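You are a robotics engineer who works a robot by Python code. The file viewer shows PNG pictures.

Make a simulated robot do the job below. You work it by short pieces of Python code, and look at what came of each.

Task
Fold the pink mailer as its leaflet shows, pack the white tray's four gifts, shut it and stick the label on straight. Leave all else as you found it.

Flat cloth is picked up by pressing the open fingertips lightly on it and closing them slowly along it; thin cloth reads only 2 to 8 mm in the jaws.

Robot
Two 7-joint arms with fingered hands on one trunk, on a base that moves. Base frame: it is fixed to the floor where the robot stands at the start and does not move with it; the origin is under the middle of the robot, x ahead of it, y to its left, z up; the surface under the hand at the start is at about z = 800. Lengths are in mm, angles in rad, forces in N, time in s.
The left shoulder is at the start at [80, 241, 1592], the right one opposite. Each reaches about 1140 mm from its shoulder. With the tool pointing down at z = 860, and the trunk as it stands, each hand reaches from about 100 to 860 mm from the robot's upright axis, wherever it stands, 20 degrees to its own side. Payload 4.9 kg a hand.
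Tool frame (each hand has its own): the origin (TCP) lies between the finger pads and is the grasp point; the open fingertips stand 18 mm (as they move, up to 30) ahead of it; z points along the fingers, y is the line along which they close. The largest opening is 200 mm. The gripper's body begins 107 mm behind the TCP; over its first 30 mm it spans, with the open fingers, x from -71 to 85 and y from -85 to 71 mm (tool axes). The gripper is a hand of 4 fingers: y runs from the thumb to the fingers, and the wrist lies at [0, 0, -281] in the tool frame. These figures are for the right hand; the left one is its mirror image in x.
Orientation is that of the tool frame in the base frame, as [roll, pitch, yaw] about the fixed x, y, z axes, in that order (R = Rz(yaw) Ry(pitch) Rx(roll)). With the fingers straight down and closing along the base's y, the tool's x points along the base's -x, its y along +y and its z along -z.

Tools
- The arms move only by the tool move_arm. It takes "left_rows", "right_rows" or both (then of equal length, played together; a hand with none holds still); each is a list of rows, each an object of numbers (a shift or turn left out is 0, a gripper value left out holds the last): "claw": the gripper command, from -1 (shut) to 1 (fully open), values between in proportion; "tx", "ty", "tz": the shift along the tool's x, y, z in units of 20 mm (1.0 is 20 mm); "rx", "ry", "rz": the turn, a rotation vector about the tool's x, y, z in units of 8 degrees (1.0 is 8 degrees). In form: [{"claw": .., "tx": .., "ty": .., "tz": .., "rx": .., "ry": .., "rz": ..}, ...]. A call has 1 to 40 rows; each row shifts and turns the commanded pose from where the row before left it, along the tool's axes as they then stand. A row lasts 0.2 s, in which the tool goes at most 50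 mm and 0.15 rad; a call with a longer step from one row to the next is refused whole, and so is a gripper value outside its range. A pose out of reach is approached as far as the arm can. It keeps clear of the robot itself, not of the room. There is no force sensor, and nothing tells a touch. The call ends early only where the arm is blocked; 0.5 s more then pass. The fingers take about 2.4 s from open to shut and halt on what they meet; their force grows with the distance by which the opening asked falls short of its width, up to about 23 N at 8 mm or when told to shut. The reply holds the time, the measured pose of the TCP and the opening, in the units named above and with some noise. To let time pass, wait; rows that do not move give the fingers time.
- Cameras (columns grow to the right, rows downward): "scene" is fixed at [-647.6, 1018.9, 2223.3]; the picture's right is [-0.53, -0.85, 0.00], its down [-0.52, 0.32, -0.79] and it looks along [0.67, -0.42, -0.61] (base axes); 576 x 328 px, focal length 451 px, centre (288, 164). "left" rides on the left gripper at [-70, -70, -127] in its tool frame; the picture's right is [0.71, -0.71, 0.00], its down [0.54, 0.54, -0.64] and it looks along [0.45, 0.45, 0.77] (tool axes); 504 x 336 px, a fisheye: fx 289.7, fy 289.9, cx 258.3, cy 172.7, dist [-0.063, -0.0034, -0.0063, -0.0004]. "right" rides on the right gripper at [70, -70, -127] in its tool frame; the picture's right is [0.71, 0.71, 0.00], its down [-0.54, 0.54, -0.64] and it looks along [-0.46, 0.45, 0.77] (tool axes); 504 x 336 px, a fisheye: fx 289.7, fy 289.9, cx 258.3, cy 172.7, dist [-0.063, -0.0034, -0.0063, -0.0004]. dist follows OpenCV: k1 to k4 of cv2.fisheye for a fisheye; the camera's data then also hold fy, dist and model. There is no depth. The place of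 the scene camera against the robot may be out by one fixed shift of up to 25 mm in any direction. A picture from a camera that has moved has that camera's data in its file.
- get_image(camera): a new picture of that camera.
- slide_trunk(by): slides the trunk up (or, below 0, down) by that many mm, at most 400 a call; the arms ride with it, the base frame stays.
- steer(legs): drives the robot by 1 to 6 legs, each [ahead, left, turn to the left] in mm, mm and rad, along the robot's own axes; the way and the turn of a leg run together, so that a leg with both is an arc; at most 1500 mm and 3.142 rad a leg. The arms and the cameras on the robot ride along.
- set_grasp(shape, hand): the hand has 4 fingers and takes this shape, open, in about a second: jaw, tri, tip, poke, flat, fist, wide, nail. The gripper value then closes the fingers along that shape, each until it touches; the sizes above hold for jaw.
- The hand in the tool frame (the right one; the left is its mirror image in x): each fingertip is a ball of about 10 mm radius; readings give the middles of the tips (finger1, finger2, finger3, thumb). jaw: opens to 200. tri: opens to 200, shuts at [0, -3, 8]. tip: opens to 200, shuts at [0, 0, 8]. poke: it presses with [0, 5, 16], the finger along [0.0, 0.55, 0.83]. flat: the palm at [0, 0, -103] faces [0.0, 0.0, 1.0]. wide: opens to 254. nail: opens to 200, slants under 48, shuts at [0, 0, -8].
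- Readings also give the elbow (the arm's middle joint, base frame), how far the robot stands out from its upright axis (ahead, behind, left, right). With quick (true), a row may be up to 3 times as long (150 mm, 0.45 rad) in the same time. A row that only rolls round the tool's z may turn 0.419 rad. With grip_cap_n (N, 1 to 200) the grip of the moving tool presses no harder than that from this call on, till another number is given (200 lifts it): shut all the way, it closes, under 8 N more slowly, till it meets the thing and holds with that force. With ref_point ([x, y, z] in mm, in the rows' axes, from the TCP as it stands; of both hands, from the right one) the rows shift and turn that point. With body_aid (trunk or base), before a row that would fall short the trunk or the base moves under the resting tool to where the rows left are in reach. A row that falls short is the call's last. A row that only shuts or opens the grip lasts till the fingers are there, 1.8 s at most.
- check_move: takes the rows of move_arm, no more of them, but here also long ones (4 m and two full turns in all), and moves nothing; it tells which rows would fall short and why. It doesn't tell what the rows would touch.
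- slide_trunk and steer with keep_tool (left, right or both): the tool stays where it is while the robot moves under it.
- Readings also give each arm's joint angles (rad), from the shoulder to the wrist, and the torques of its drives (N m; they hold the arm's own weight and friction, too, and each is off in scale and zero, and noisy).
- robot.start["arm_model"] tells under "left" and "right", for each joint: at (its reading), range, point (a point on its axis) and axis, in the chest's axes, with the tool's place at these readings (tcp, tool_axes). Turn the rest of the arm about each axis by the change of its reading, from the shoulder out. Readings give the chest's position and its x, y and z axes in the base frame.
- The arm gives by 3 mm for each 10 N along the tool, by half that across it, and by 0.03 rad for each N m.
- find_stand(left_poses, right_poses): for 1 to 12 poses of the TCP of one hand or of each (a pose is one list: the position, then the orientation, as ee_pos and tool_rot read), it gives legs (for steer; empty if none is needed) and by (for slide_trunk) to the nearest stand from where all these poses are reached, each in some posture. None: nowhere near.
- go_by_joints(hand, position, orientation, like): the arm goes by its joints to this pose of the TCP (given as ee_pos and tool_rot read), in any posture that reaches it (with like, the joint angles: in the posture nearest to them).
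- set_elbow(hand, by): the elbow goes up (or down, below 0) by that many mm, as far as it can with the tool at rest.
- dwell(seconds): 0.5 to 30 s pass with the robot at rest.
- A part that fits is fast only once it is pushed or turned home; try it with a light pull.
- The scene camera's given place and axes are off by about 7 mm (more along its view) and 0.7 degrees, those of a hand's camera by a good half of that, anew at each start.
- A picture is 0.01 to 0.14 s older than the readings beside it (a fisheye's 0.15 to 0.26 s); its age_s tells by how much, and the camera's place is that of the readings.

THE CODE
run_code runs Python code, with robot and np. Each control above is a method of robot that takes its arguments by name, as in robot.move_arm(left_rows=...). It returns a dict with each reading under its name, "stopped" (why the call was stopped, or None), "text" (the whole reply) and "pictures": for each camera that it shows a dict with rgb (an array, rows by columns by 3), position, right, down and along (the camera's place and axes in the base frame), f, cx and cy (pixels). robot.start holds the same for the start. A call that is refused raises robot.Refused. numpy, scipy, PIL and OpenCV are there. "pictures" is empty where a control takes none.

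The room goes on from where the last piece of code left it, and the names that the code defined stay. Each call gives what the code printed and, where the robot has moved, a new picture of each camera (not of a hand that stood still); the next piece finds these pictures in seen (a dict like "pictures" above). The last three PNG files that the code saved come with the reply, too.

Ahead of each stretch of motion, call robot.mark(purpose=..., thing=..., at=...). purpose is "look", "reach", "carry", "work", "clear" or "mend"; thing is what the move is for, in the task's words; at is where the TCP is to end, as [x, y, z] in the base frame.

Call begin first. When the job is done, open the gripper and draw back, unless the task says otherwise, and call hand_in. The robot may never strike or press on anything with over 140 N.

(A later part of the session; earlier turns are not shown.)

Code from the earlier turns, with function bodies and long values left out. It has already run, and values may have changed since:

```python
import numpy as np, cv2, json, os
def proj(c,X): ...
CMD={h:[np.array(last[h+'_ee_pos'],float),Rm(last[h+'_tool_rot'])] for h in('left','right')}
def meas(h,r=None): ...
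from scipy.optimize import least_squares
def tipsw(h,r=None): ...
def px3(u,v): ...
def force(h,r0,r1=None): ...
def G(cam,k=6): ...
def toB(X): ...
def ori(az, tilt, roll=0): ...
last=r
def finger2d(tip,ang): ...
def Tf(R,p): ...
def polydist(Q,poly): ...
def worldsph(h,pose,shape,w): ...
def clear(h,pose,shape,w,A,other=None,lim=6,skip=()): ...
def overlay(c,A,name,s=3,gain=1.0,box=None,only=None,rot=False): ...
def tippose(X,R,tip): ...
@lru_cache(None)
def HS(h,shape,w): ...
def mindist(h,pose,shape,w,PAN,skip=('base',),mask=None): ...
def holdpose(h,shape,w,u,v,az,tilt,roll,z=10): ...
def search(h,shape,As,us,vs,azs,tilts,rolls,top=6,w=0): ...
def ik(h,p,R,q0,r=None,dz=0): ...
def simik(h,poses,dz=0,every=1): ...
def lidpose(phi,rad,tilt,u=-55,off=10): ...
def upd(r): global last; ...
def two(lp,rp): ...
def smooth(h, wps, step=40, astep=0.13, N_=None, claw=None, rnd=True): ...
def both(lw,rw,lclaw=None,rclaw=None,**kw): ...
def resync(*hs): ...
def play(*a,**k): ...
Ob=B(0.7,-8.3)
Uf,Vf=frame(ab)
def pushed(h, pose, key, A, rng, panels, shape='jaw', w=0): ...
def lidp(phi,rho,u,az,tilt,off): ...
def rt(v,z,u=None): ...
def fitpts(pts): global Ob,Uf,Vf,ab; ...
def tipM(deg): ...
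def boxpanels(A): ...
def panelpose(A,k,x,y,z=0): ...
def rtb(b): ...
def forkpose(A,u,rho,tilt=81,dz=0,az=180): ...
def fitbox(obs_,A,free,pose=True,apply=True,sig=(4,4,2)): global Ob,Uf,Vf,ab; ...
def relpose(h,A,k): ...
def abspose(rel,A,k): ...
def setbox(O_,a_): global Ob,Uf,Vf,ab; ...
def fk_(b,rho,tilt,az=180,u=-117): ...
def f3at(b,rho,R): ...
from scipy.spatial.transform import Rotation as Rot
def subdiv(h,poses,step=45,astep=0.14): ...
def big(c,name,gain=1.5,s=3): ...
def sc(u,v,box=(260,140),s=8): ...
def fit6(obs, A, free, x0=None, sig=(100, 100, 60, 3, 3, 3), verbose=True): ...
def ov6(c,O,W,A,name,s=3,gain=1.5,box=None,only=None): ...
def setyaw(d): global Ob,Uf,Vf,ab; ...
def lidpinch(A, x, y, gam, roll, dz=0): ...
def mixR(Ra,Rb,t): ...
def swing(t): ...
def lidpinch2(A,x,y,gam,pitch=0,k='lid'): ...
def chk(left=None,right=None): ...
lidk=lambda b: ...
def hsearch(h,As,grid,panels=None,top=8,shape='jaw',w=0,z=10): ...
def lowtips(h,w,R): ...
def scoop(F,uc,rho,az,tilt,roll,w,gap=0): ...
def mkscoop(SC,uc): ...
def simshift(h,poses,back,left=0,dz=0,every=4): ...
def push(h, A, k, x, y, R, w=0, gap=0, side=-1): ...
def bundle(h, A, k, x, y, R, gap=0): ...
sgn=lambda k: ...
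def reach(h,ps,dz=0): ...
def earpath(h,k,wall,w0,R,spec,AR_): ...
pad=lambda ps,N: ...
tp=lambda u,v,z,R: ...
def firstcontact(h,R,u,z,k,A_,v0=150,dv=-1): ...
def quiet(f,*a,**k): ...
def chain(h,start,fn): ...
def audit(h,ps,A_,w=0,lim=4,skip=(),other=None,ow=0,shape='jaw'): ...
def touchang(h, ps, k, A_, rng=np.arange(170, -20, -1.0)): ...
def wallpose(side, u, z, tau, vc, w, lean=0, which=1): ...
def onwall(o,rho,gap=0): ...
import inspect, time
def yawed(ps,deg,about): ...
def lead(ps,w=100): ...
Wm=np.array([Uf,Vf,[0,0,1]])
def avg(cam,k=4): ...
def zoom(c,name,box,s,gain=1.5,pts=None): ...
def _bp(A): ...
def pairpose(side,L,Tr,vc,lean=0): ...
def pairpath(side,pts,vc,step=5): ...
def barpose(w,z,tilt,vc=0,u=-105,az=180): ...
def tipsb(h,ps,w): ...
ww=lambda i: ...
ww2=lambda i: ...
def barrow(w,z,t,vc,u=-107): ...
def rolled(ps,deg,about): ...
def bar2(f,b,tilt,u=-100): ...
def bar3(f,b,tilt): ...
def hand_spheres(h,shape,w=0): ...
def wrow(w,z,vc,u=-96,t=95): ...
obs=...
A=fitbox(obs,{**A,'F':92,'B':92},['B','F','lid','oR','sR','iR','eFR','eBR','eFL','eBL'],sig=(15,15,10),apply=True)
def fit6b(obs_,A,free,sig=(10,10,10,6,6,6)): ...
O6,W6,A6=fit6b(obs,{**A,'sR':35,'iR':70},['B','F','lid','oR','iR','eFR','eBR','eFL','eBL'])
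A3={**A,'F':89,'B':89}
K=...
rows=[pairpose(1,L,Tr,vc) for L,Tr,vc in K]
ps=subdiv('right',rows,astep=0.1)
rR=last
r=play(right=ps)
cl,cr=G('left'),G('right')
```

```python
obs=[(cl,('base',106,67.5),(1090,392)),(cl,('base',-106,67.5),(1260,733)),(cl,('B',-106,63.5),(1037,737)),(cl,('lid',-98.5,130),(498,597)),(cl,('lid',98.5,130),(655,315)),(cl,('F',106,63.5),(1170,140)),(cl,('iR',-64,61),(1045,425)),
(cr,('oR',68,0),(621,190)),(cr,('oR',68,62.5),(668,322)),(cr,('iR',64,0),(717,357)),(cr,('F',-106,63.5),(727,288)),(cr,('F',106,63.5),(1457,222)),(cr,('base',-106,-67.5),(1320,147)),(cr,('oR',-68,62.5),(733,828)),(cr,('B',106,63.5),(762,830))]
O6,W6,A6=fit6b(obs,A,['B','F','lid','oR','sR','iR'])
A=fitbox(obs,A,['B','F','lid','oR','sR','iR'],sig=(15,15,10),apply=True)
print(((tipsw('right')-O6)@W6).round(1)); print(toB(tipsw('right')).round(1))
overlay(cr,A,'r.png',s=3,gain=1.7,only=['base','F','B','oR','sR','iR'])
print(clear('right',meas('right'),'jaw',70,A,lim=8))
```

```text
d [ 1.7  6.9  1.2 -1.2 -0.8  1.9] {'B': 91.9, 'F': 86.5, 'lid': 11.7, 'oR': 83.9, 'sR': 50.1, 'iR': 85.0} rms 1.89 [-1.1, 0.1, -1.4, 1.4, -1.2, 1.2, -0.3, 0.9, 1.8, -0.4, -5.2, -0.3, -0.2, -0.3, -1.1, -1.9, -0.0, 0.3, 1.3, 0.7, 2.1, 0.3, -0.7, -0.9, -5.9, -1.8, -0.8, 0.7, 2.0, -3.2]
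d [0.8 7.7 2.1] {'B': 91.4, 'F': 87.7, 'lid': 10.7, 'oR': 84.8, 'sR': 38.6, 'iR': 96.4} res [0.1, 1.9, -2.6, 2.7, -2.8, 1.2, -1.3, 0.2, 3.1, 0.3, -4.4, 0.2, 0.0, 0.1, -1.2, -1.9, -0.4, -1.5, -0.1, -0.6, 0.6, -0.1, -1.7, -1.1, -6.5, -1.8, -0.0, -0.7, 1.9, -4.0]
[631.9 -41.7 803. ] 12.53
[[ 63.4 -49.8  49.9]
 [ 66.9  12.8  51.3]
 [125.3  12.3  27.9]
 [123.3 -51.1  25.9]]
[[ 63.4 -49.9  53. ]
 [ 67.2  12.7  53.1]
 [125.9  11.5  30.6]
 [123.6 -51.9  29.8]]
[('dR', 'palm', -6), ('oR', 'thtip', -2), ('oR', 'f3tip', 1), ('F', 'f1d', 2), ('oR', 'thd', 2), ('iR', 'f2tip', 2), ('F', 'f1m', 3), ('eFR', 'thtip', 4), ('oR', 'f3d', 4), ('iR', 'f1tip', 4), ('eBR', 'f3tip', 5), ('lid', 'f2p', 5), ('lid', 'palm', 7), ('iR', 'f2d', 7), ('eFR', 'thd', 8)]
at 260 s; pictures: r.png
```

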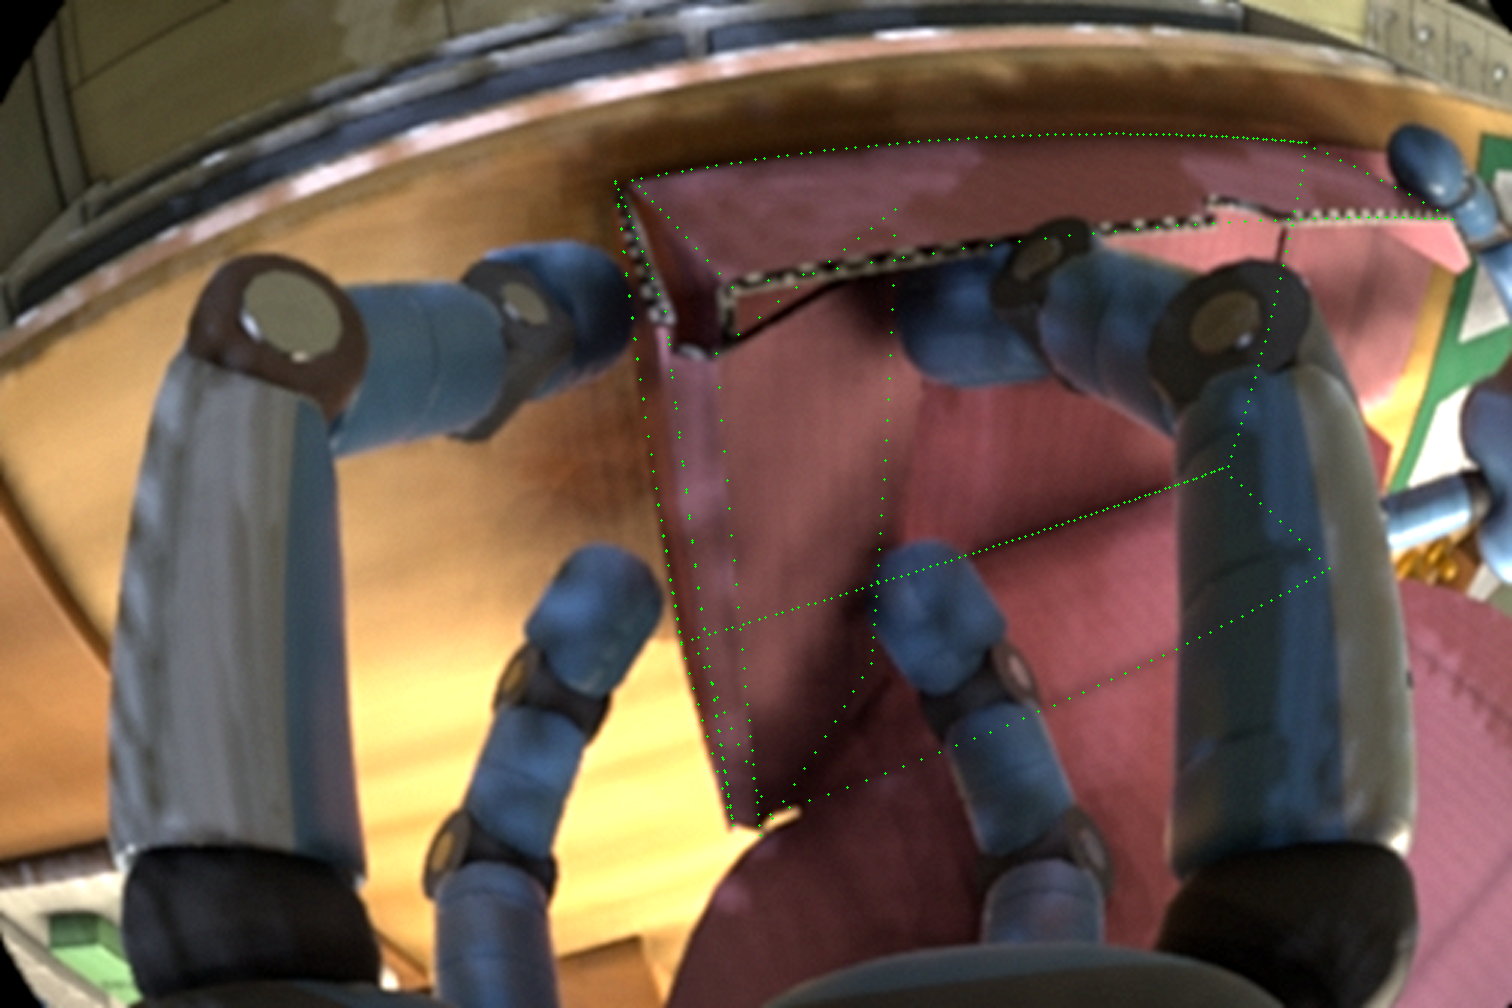

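```python
K=[((68,50),(126,31),-18,1),((71,45),(125,31),-17,2),((74,41),(124.5,31),-16,3),((77.5,38),(124,32),-15,4),((81,36),(123.5,32),-14.5,5),((85,35),(123,33),-14,6)]
rows=[pairpose(1,L,Tr,vc,le) for L,Tr,vc,le in K]; print([round((q[2]+1)*100,1) for q in rows])
for q in rows: print(clear('right',q[:2],'jaw',int((q[2]+1)*100),A,other=('left',CMD['left'],'jaw',195),lim=6,skip=('iR','sR','oR','eFR','eBR')))
rows[0]=rows[0][:2]
ps=subdiv('right',rows,astep=0.1); print(chk(right=ps))
robot.mark(purpose='work',thing='right side wall of the pink mailer',at=ps[-1][0].round().tolist())
r=play(right=ps)
print(toB(tipsw('right')).round(1), r['right_fingertips']); print(toB(tipsw('left')).round(1)); print(Wm@force('right',rR))
cl,cr=G('left'),G('right')
overlay(cr,A,'r.png',s=3,gain=1.7,only=['base','F','B'])
overlay(cl,A,'l.png',s=3,gain=1.7,only=['base','F','B'])
```

```text
[np.float64(66.3), np.float64(58.9), np.float64(52.8), np.float64(46.3), np.float64(40.4), np.float64(33.8)]
[('dR', 'palm', -7), ('F', 'f1d', 2), ('F', 'f1m', 2), ('lid', 'palm', 5)]
[('dR', 'palm', -6), ('F', 'f1m', 3), ('lid', 'palm', 4), ('tuck', 'palm', 4), ('F', 'f1d', 5)]
[('dR', 'palm', -5), ('lid', 'palm', 0), ('F', 'f1m', 3), ('tuck', 'palm', 3)]
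[('dR', 'palm', -3), ('lid', 'palm', -2), ('tuck', 'palm', -1), ('F', 'f1m', 4)]
[('lid', 'palm', -1), ('tuck', 'palm', -1), ('dR', 'palm', -1), ('F', 'f1m', 3)]
[('tuck', 'palm', -1), ('lid', 'palm', 1), ('dR', 'palm', 1), ('F', 'f1m', 4)]
every row is in reach
right fingertips at the last pose, as now bent (base frame): [[593.0, 44.0, 836.0], [654.0, 57.0, 842.0], [669.0, -4.0, 838.0], [607.0, -18.0, 831.0]]
  >> right joints allow a turn about the tool's z of: [4.887, -2.443]
left [596.7 226.6 925.7] err [ 1.  -1.8 -2.5] [-0.4 -0.1 -0.4] w 192.9 wide q [ 1.04  0.65 -1.55  1.09  2.38 -1.57 -1.16]
right [631.9  21.3 845. ] err [2.5 3.2 0. ] [ 0.6  0.4 -0.4] w 76.9 jaw q [-1.11  0.13  0.86  1.91 -0.07 -1.87 -0.53]
t 263.4 stopped None
[[ 66.7 -41.3  35.8]
 [ 70.9  19.4  41.2]
 [133.5  20.6  36.7]
 [133.4 -42.5  30. ]] [[46.0, 3.0, 5.4], [0.2, 43.5, 5.9], [-45.0, -0.1, 6.5], [-0.4, -45.2, 6.8]]
[[-115.3  -76.4  199.6]
 [ -95.    73.   199.6]
 [ -80.9   77.3   45.8]
 [-107.2  -79.    45.2]]
[ 3.42110499 -3.58832003  3.        ]
at 266 s; pictures: scene, right, r.png, l.png
```

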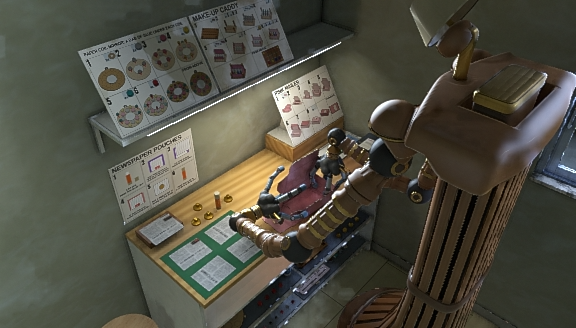

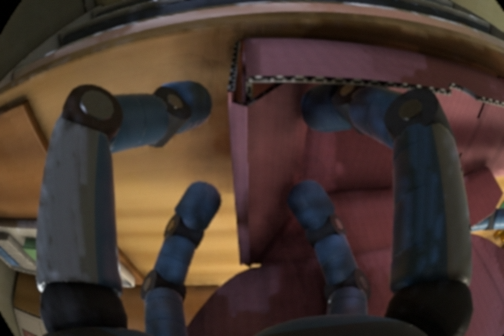

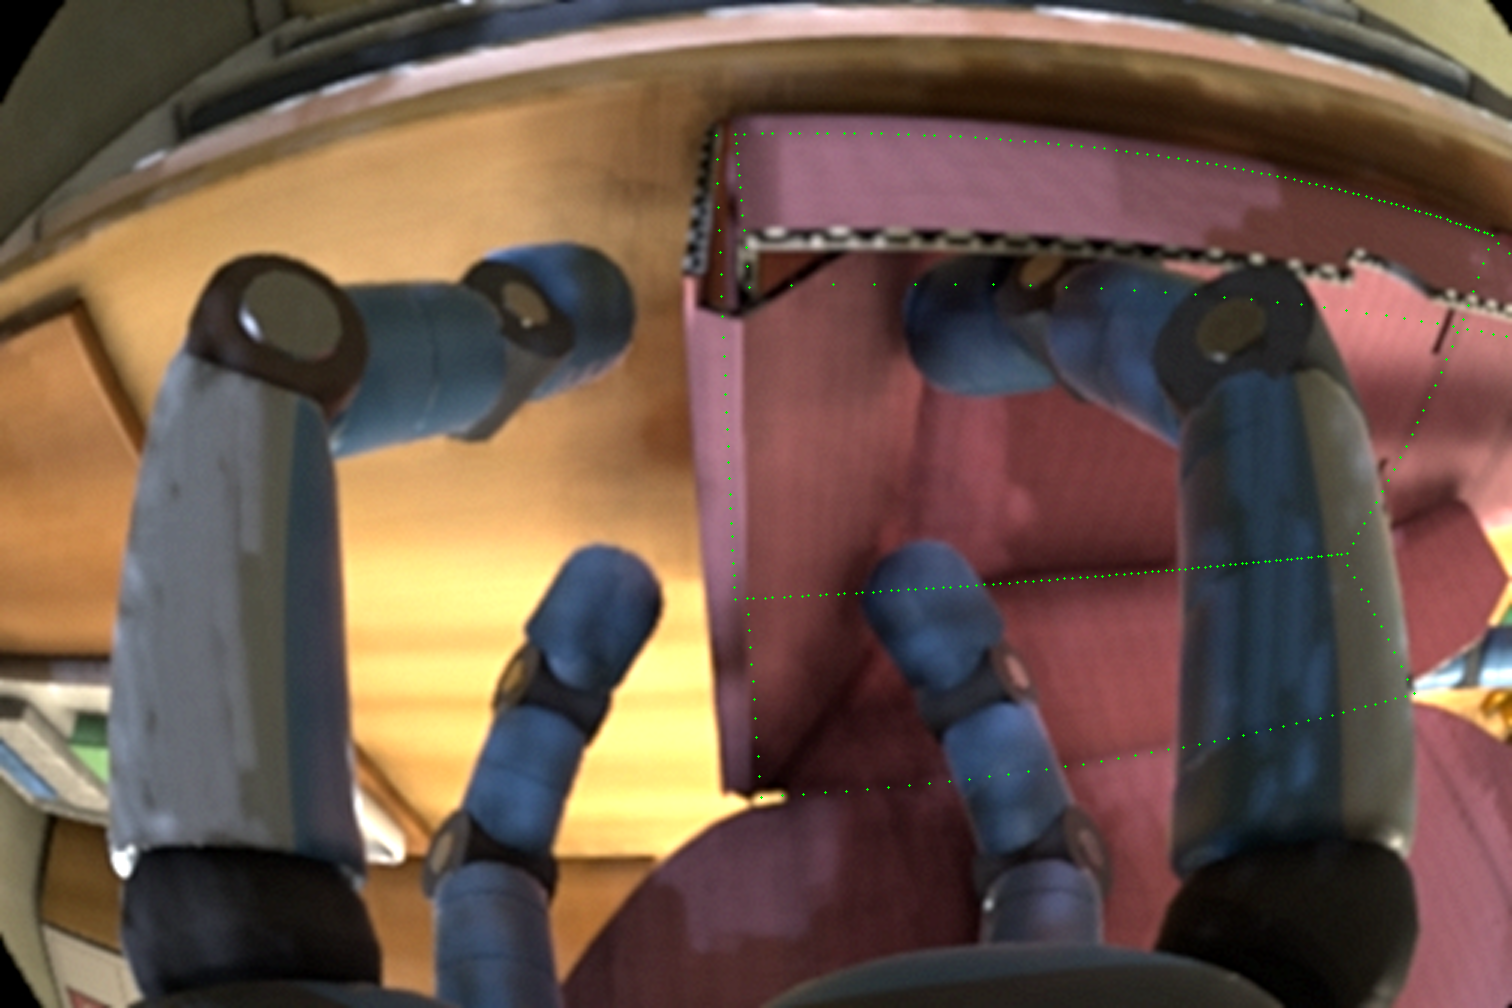

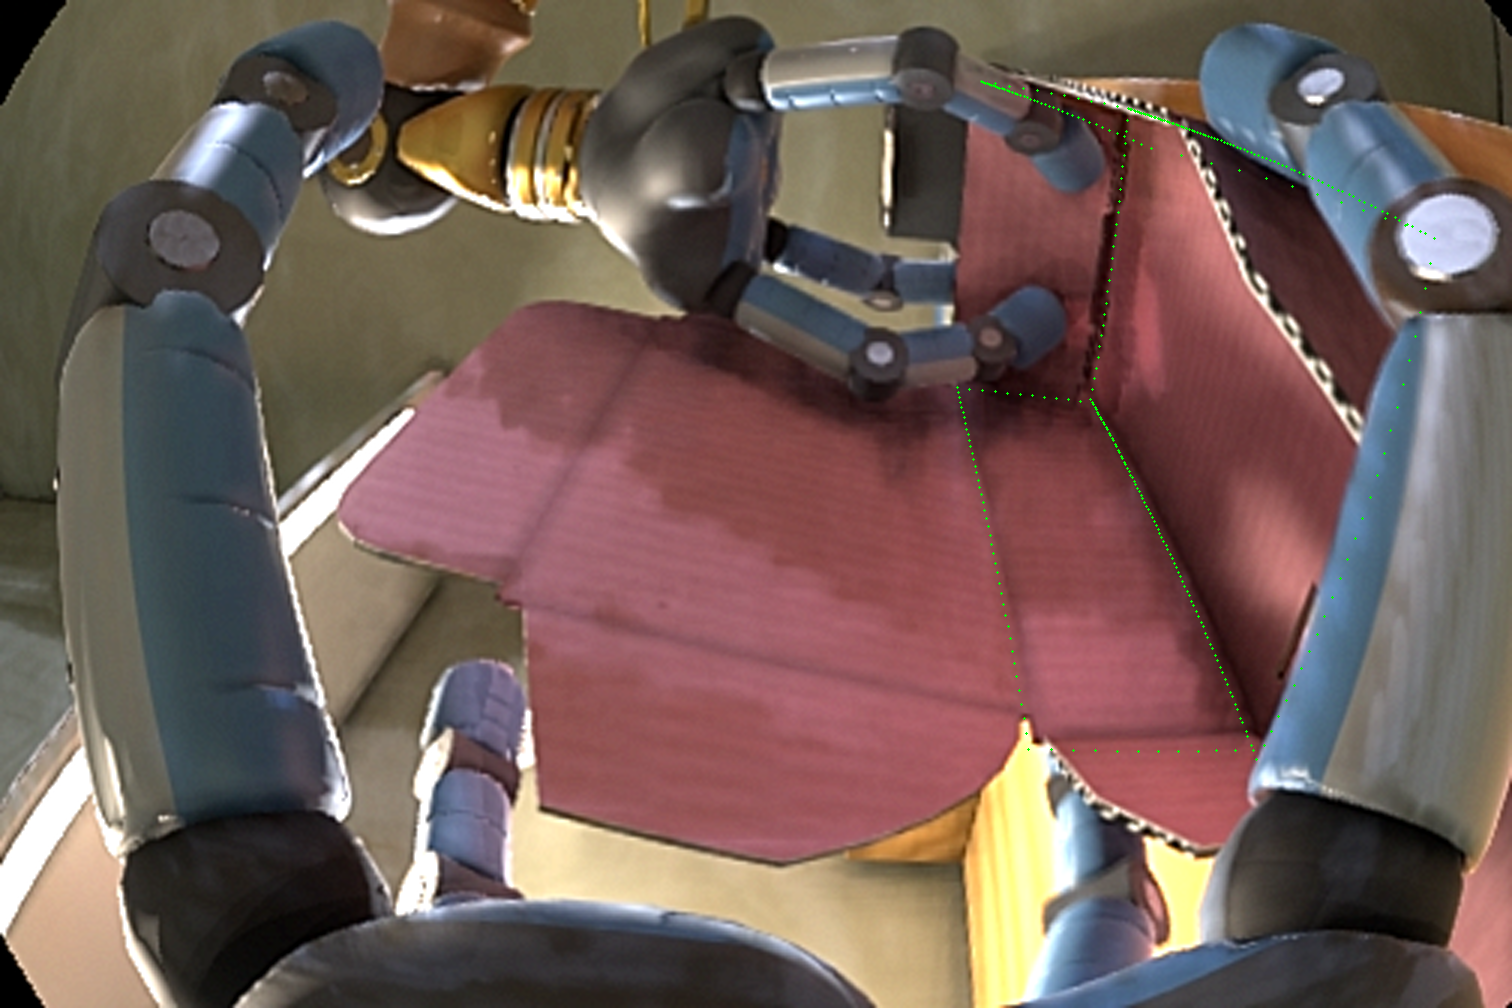

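```python
q=pairpose(1,(90,35),(125,34),-13,6)
robot.mark(purpose='work',thing='right side wall of the pink mailer, pressed against the ears',at=q[0].round().tolist())
r=play(right=[(q[0],q[1],-1.0),(q[0],q[1]),(q[0],q[1],-1.0)])
print(toB(tipsw('right')).round(1), r['right_fingertips']); print(toB(tipsw('left')).round(1)); print(Wm@force('right',rR))
cl,cr=G('left'),G('right')
overlay(cr,A,'r.png',s=3,gain=1.7,only=['base','F','B'])
overlay(cl,A,'l.png',s=3,gain=1.7,only=['base','F','B'])
```

```text
>> right joints allow a turn about the tool's z of: [4.887, -2.443]
left [596.8 226.3 925.7] err [ 1.1 -2.1 -2.5] [-0.4  0.  -0.4] w 193.3 wide q [ 1.04  0.65 -1.55  1.08  2.38 -1.57 -1.16]
right [632.8  17.9 844.8] err [ 1.7  2.8 -0.7] [ 0.4  0.  -0.5] w 77.0 jaw q [-1.11  0.13  0.86  1.9  -0.1  -1.88 -0.53]
t 266.5 stopped None
[[ 70.9 -40.6  32.8]
 [ 74.6  19.8  40.2]
 [137.4  20.5  37.6]
 [137.1 -42.5  30.6]] [[45.4, 2.6, 7.0], [0.2, 43.5, 5.9], [-45.0, -0.1, 6.5], [-0.4, -45.2, 6.8]]
[[-115.1  -76.1  199.8]
 [ -94.7   73.3  199.3]
 [ -82.2   75.9   44.2]
 [-105.3  -79.5   46.4]]
[ 1.95569201 -1.86420727 -0.8       ]
at 269 s; pictures: scene, right, left, r.png, l.png
```

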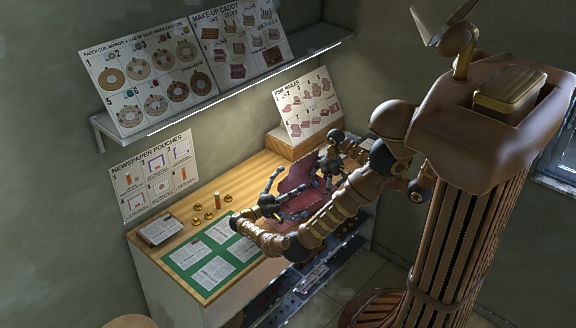

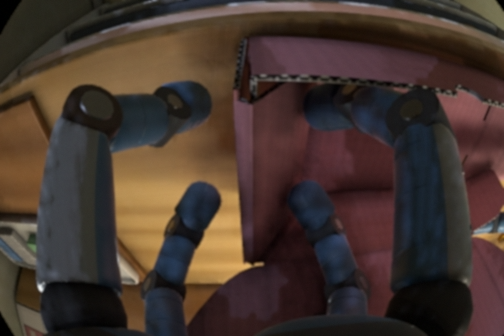

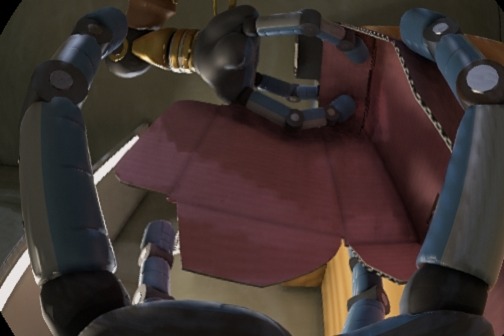

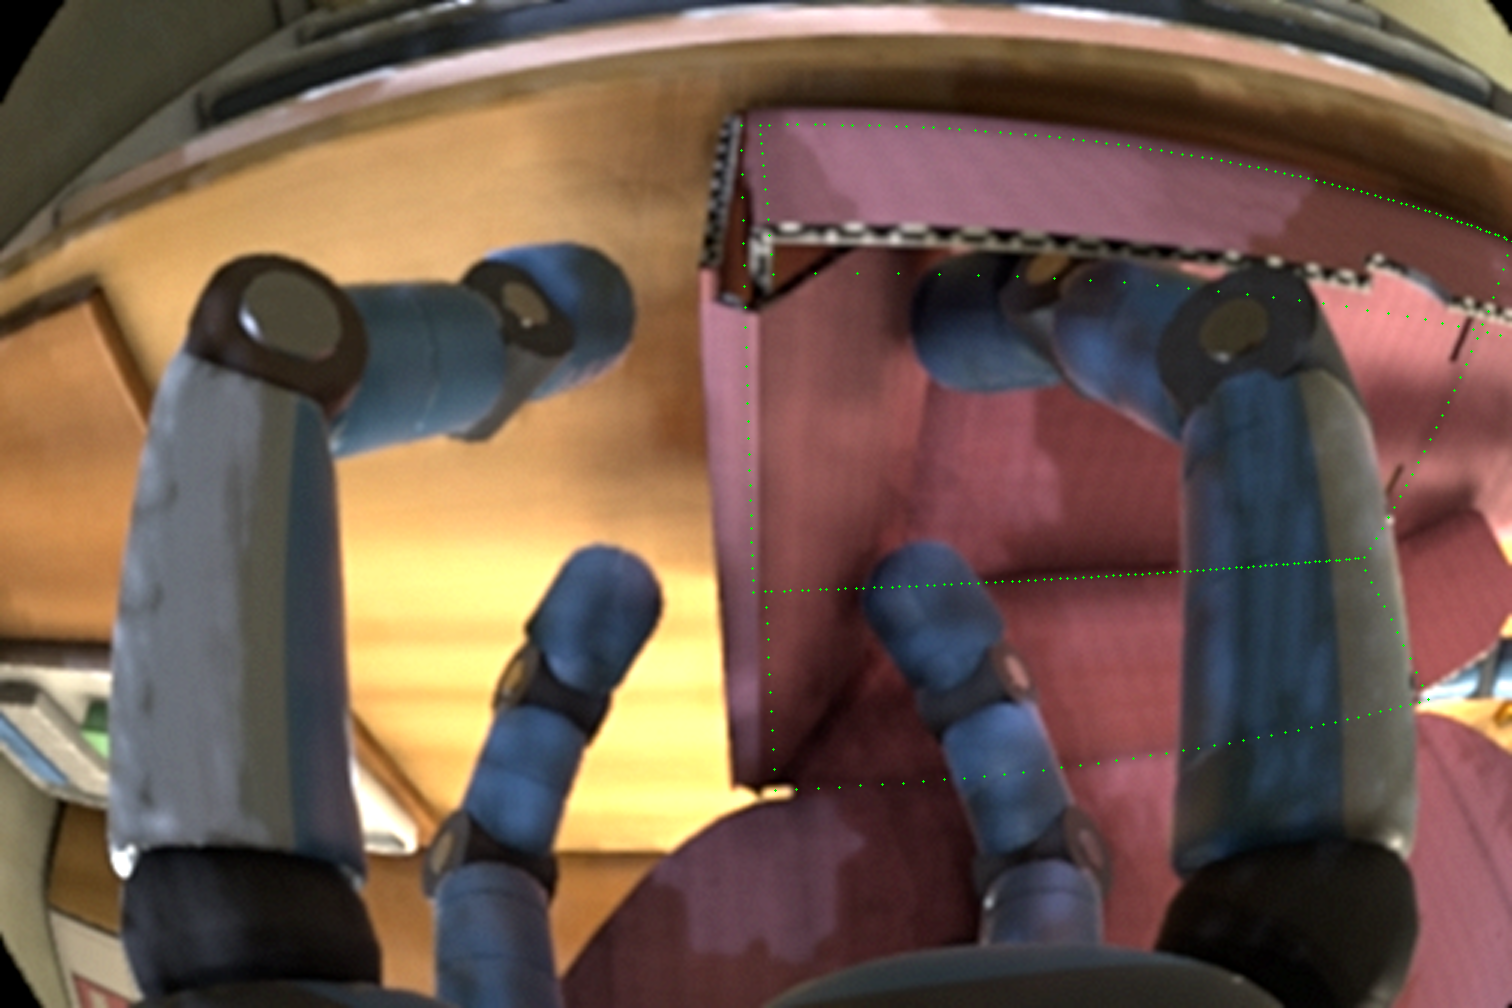

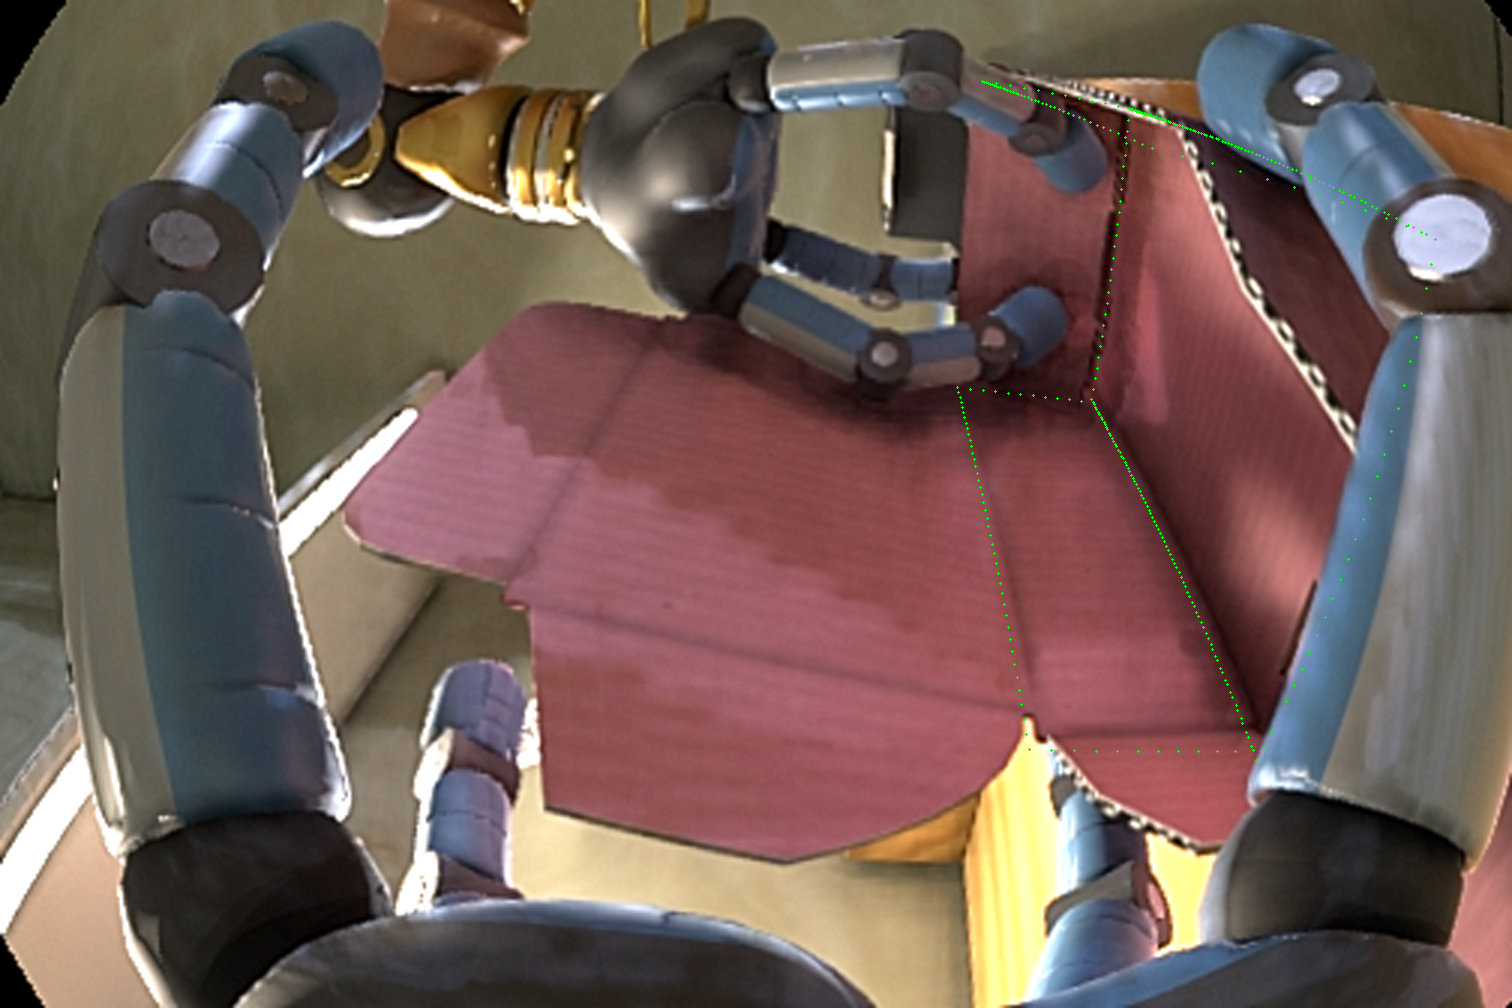

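```python
K=[((72,36),(145.5,36),-9,8),((72,36),(145.5,36),-9,8),((72,36),(145.5,36),-9,8),((75,36),(143,36),-10,8),((77,35.5),(140,35.5),-11,8),((79,35),(137,35),-12,8),((81.5,35),(134.5,35),-12,8),((84,34.5),(132,34.5),-13,8),((86.5,34),(130,34),-13,8),((89,34),(128,34),-13,8)]
rows=[pairpose(1,L,Tr,vc,le) for L,Tr,vc,le in K]; print([round((q[2]+1)*100,1) for q in rows])
rows[1]=rows[1][:2]; rows[2]=rows[2][:2]
ps=subdiv('right',rows,astep=0.1)
robot.mark(purpose='work',thing='right side wall of the pink mailer, pressed against the ears',at=ps[-1][0].round().tolist())
r=play(right=ps)
print(toB(tipsw('right')).round(1), r['right_fingertips']); print(toB(tipsw('left')).round(1)); print(Wm@force('right',rR))
cl,cr=G('left'),G('right')
overlay(cr,A,'r.png',s=3,gain=1.7,only=['base','F','B'])
overlay(cl,A,'l.png',s=3,gain=1.7,only=['base','F','B'])
```

```text
[np.float64(83.9), np.float64(83.9), np.float64(83.9), np.float64(76.2), np.float64(69.1), np.float64(62.0), np.float64(55.0), np.float64(47.9), np.float64(41.5), np.float64(35.2)]
  >> right joints allow a turn about the tool's z of: [5.061, -2.443]
left [596.9 226.5 925.7] err [ 1.2 -1.9 -2.5] [-0.5 -0.1 -0.2] w 193.2 wide q [ 1.04  0.65 -1.55  1.08  2.38 -1.57 -1.16]
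right [632.5  15.2 844.6] err [ 1.6  0.9 -0.3] [ 0.1  0.5 -0.5] w 75.4 jaw q [-1.12  0.11  0.84  1.92 -0.12 -1.86 -0.51]
t 285.6 stopped None
[[ 75.5 -40.3  32. ]
 [ 78.4  17.8  39.9]
 [139.5  18.   39.1]
 [139.9 -43.2  30.6]] [[43.4, 2.1, 6.0], [0.2, 41.9, 5.8], [-43.4, -0.9, 6.4], [-0.4, -45.2, 6.8]]
[[-115.   -76.1  199.7]
 [ -95.3   73.3  199.5]
 [ -82.6   76.3   44.4]
 [-106.   -78.9   47.7]]
[ 2.09844679 -2.57808477  1.7       ]
at 288 s; pictures: scene, left, r.png, l.png
```

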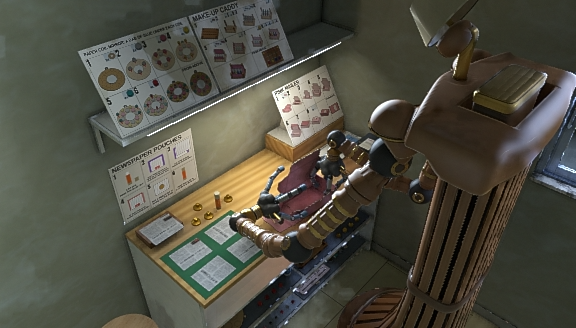

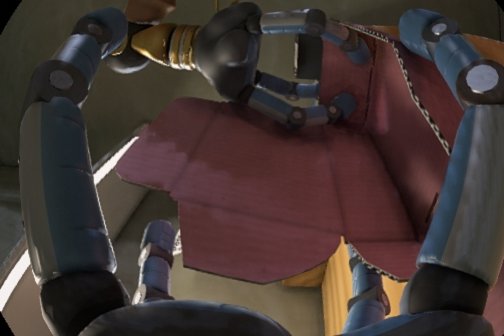

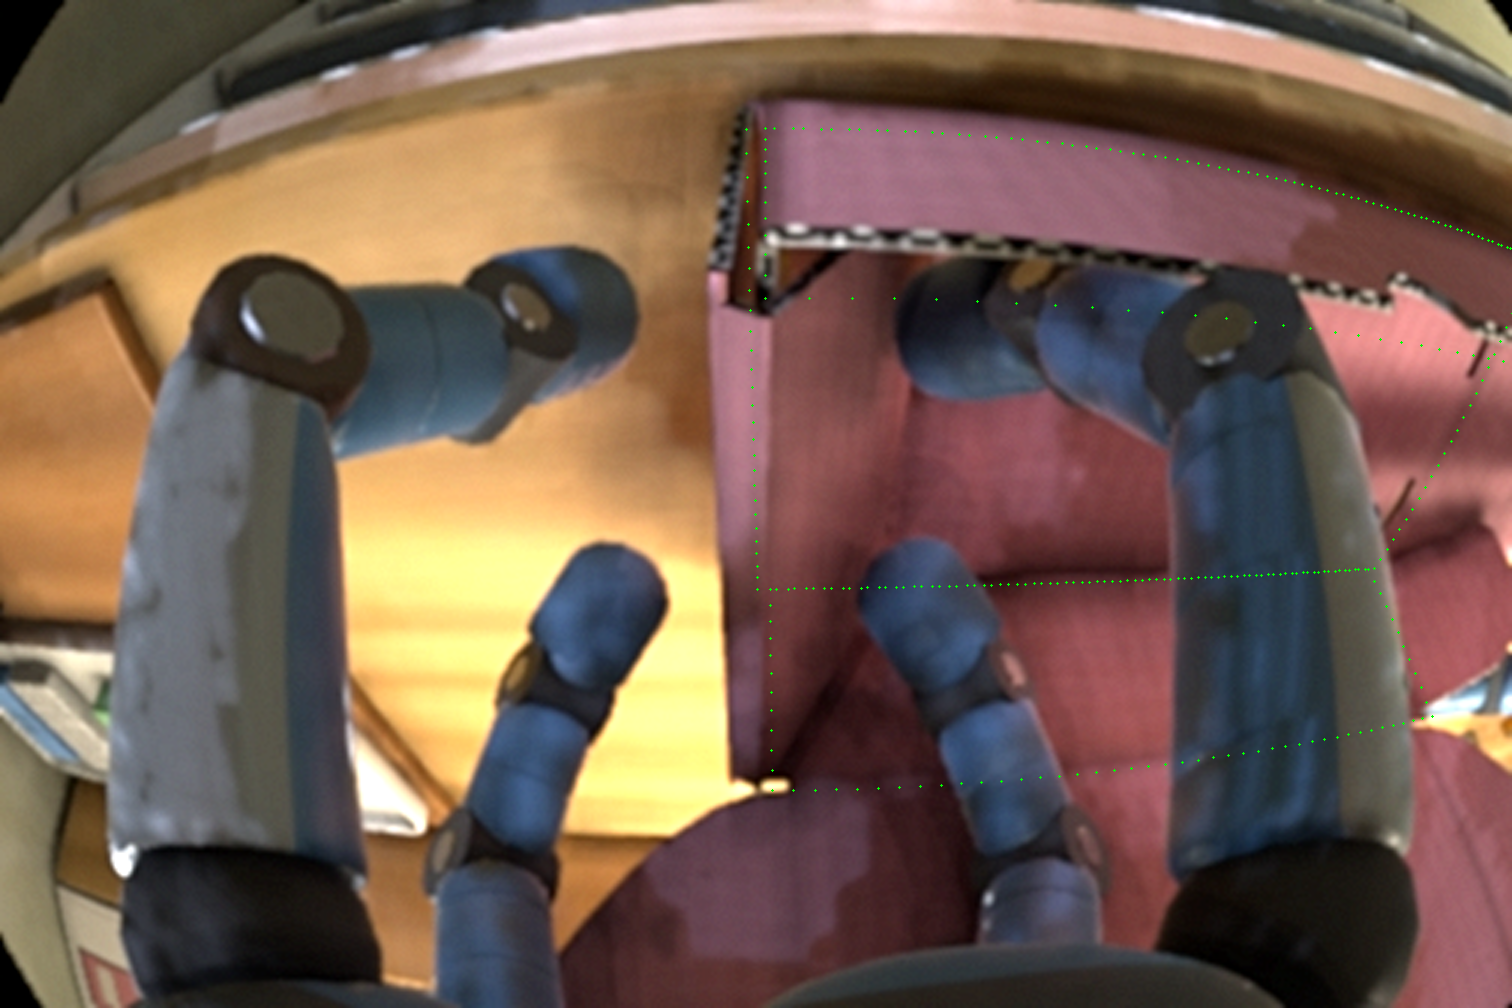

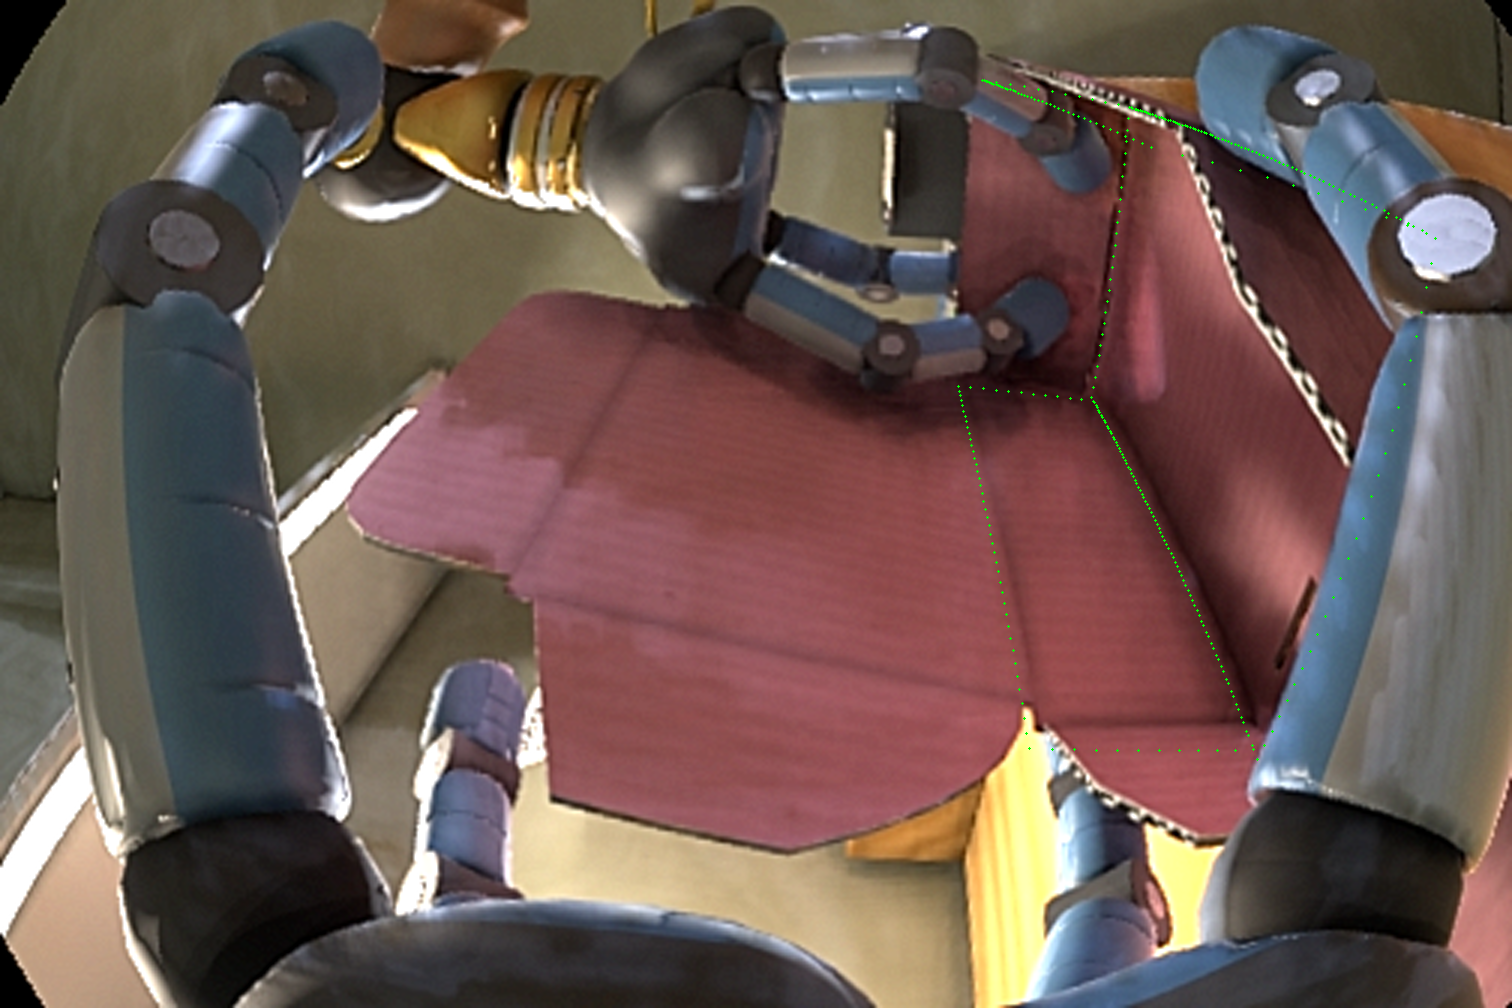

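```python
p_,R_=CMD['right']
robot.mark(purpose='work',thing='right side wall of the pink mailer, pressed against the ears',at=(p_+[0,0,-5]).round().tolist())
r=play(right=[(p_+[0,0,-2.5],R_,-1.0),(p_+[0,0,-5],R_),(p_+[0,0,-5],R_,-1.0)],grip_cap_n=18)
print(r['text'][:300])
print(toB(tipsw('right')).round(1), r['right_fingertips']); print(Wm@force('right',rR))
cl,cr=G('left'),G('right')
overlay(cr,A,'r.png',s=3,gain=1.7,only=['base','F','B'])
```

```text
>> right joints allow a turn about the tool's z of: [5.061, -2.443]
left [596.9 226.5 925.6] err [ 1.2 -1.9 -2.6] [-0.4 -0.1 -0.4] w 193.1 wide q [ 1.04  0.65 -1.55  1.08  2.38 -1.57 -1.16]
right [632.7  15.9 839.7] err [ 1.8  1.6 -0.2] [ 0.2  0.5 -0.4] w 75.4 jaw q [-1.12  0.11  0.84  1.91 -0.12 -1.85 -0.5 ]
t 288.8 stopped None
time: 288.8
left_ee_pos: [596.9, 226.5, 925.6]
left_tool_rot: [1.438, 0.78, -0.012]
left_grip_width: 193.1
left_shape: wide
left_fingertips: [[-107.4, 0.9, 8.4], [-0.6, 107.3, 8.0], [113.1, 1.8, 5.1], [-1.0, -107.9, 3.2]]
left_joint angles: [1.038, 0.651, -1.546, 1.084, 2.375, -1.573, -1.157]
left_j
[[ 76.  -39.1  27.4]
 [ 77.7  18.1  35. ]
 [138.8  18.4  34.2]
 [139.3 -42.7  25.6]] [[42.0, 2.0, 5.8], [0.2, 41.9, 5.8], [-43.4, -0.9, 6.4], [-0.4, -45.2, 6.8]]
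[ 1.50041072 -2.52957856  2.5       ]
at 291 s; pictures: scene, right, r.png
```

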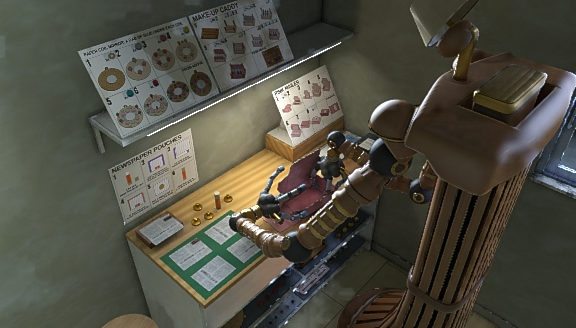

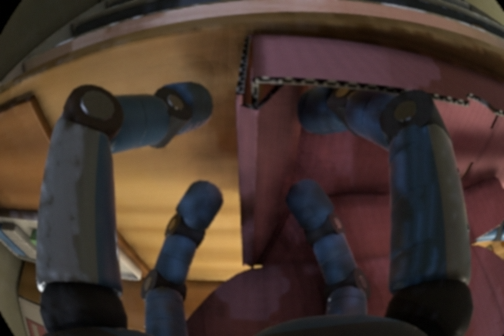

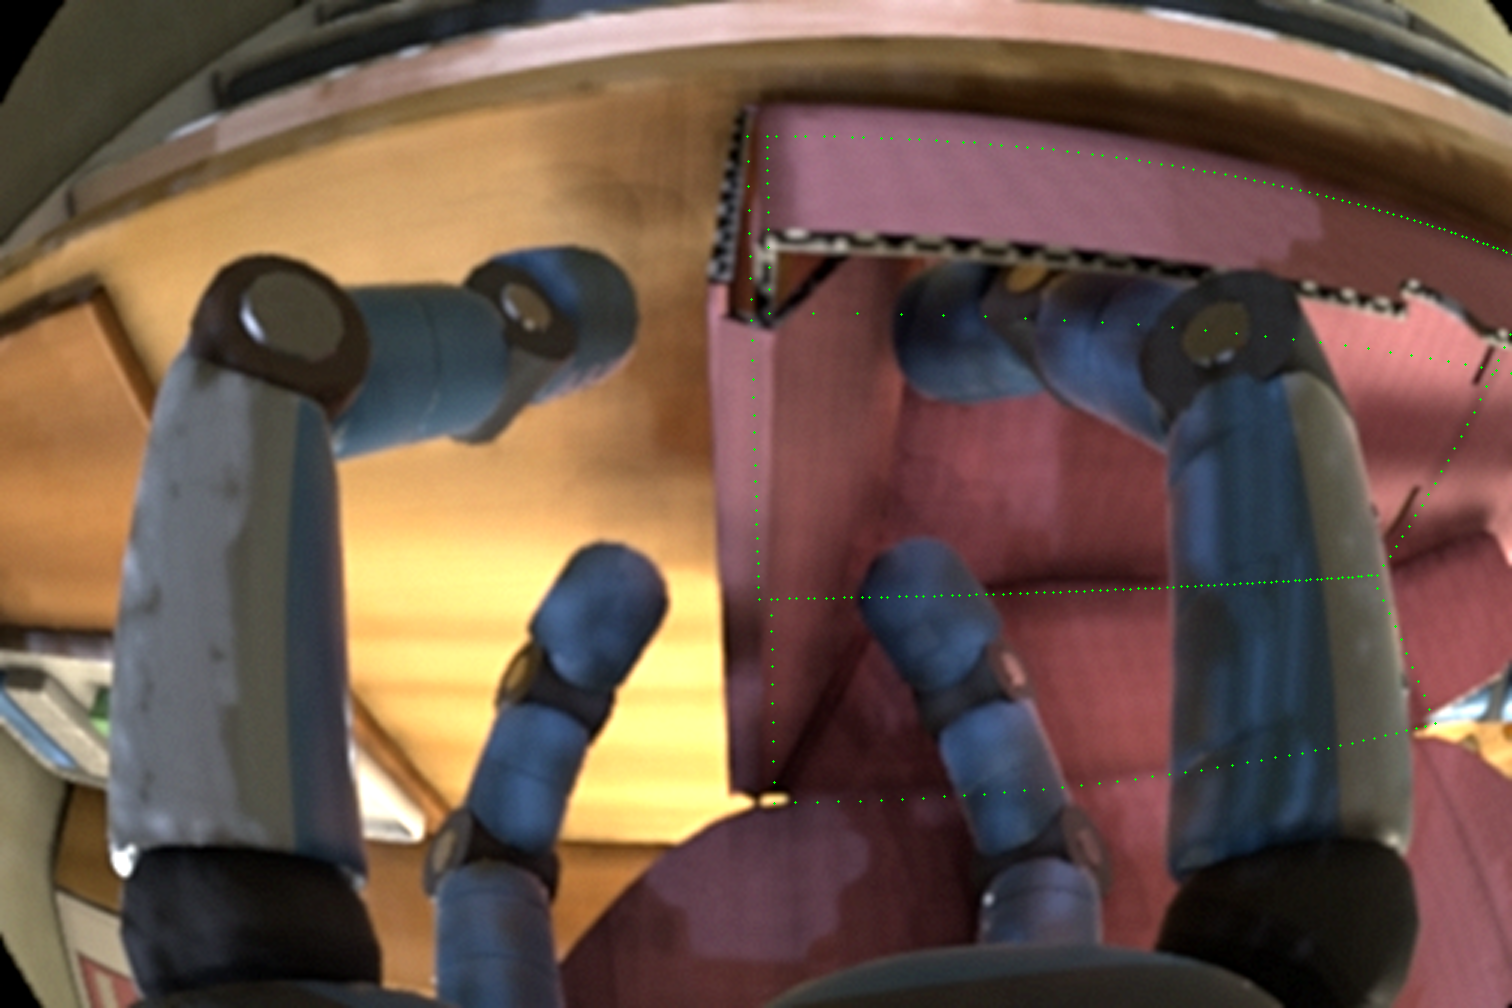

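```python
K=[((73,40),(144,37),-9,7),((69,48),(149,38),-6,5),((68,51),(151,39),-5,5)]
rows=[pairpose(1,L,Tr,vc,le) for L,Tr,vc,le in K]; print([round((q[2]+1)*100,1) for q in rows])
rows[0]=rows[0][:2]+(rows[2][2],); rows[1]=rows[1][:2]; rows[2]=rows[2][:2]
print(clear('right',rows[2],'jaw',98,A,lim=6,skip=('iR','sR','oR','eFR','eBR')))
ps=subdiv('right',rows,astep=0.1)
robot.mark(purpose='mend',thing='right side wall of the pink mailer',at=ps[-1][0].round().tolist())
r=play(right=ps,grip_cap_n=200)
print(toB(tipsw('right')).round(1), r['right_fingertips']); print(Wm@force('right',rR))
cl,cr=G('left'),G('right')
overlay(cr,A,'r.png',s=3,gain=1.7,only=['base','F','B'])
```

```text
[np.float64(80.5), np.float64(94.0), np.float64(98.6)]
[('dR', 'palm', -11), ('lid', 'f2p', -9), ('lid', 'f2m', -5), ('lid', 'palm', -3), ('tuck', 'palm', -3), ('F', 'f1m', 2), ('F', 'f1d', 3)]
  >> right joints allow a turn about the tool's z of: [5.061, -2.443]
left [597.2 226.8 925.8] err [ 1.5 -1.6 -2.4] [-0.4 -0.1 -0.3] w 193.1 wide q [ 1.04  0.65 -1.55  1.09  2.37 -1.57 -1.16]
right [641.   14.  854.1] err [ 0.9 -0.1 -1.8] [0.3 0.2 0. ] w 99.5 jaw q [-1.05  0.15  0.89  1.91  0.01 -1.89 -0.59]
t 292.3 stopped None
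[[ 67.8 -47.3  46.3]
 [ 68.8  37.4  53.2]
 [150.6  37.6  41. ]
 [151.3 -44.4  33.1]] [[60.6, -0.5, 7.5], [-0.2, 58.9, 7.7], [-58.1, -0.2, 7.6], [-0.4, -59.0, 8.4]]
[ 4.67642798 -4.19178021 -1.5       ]
at 294 s; pictures: scene, right, left, r.png
```

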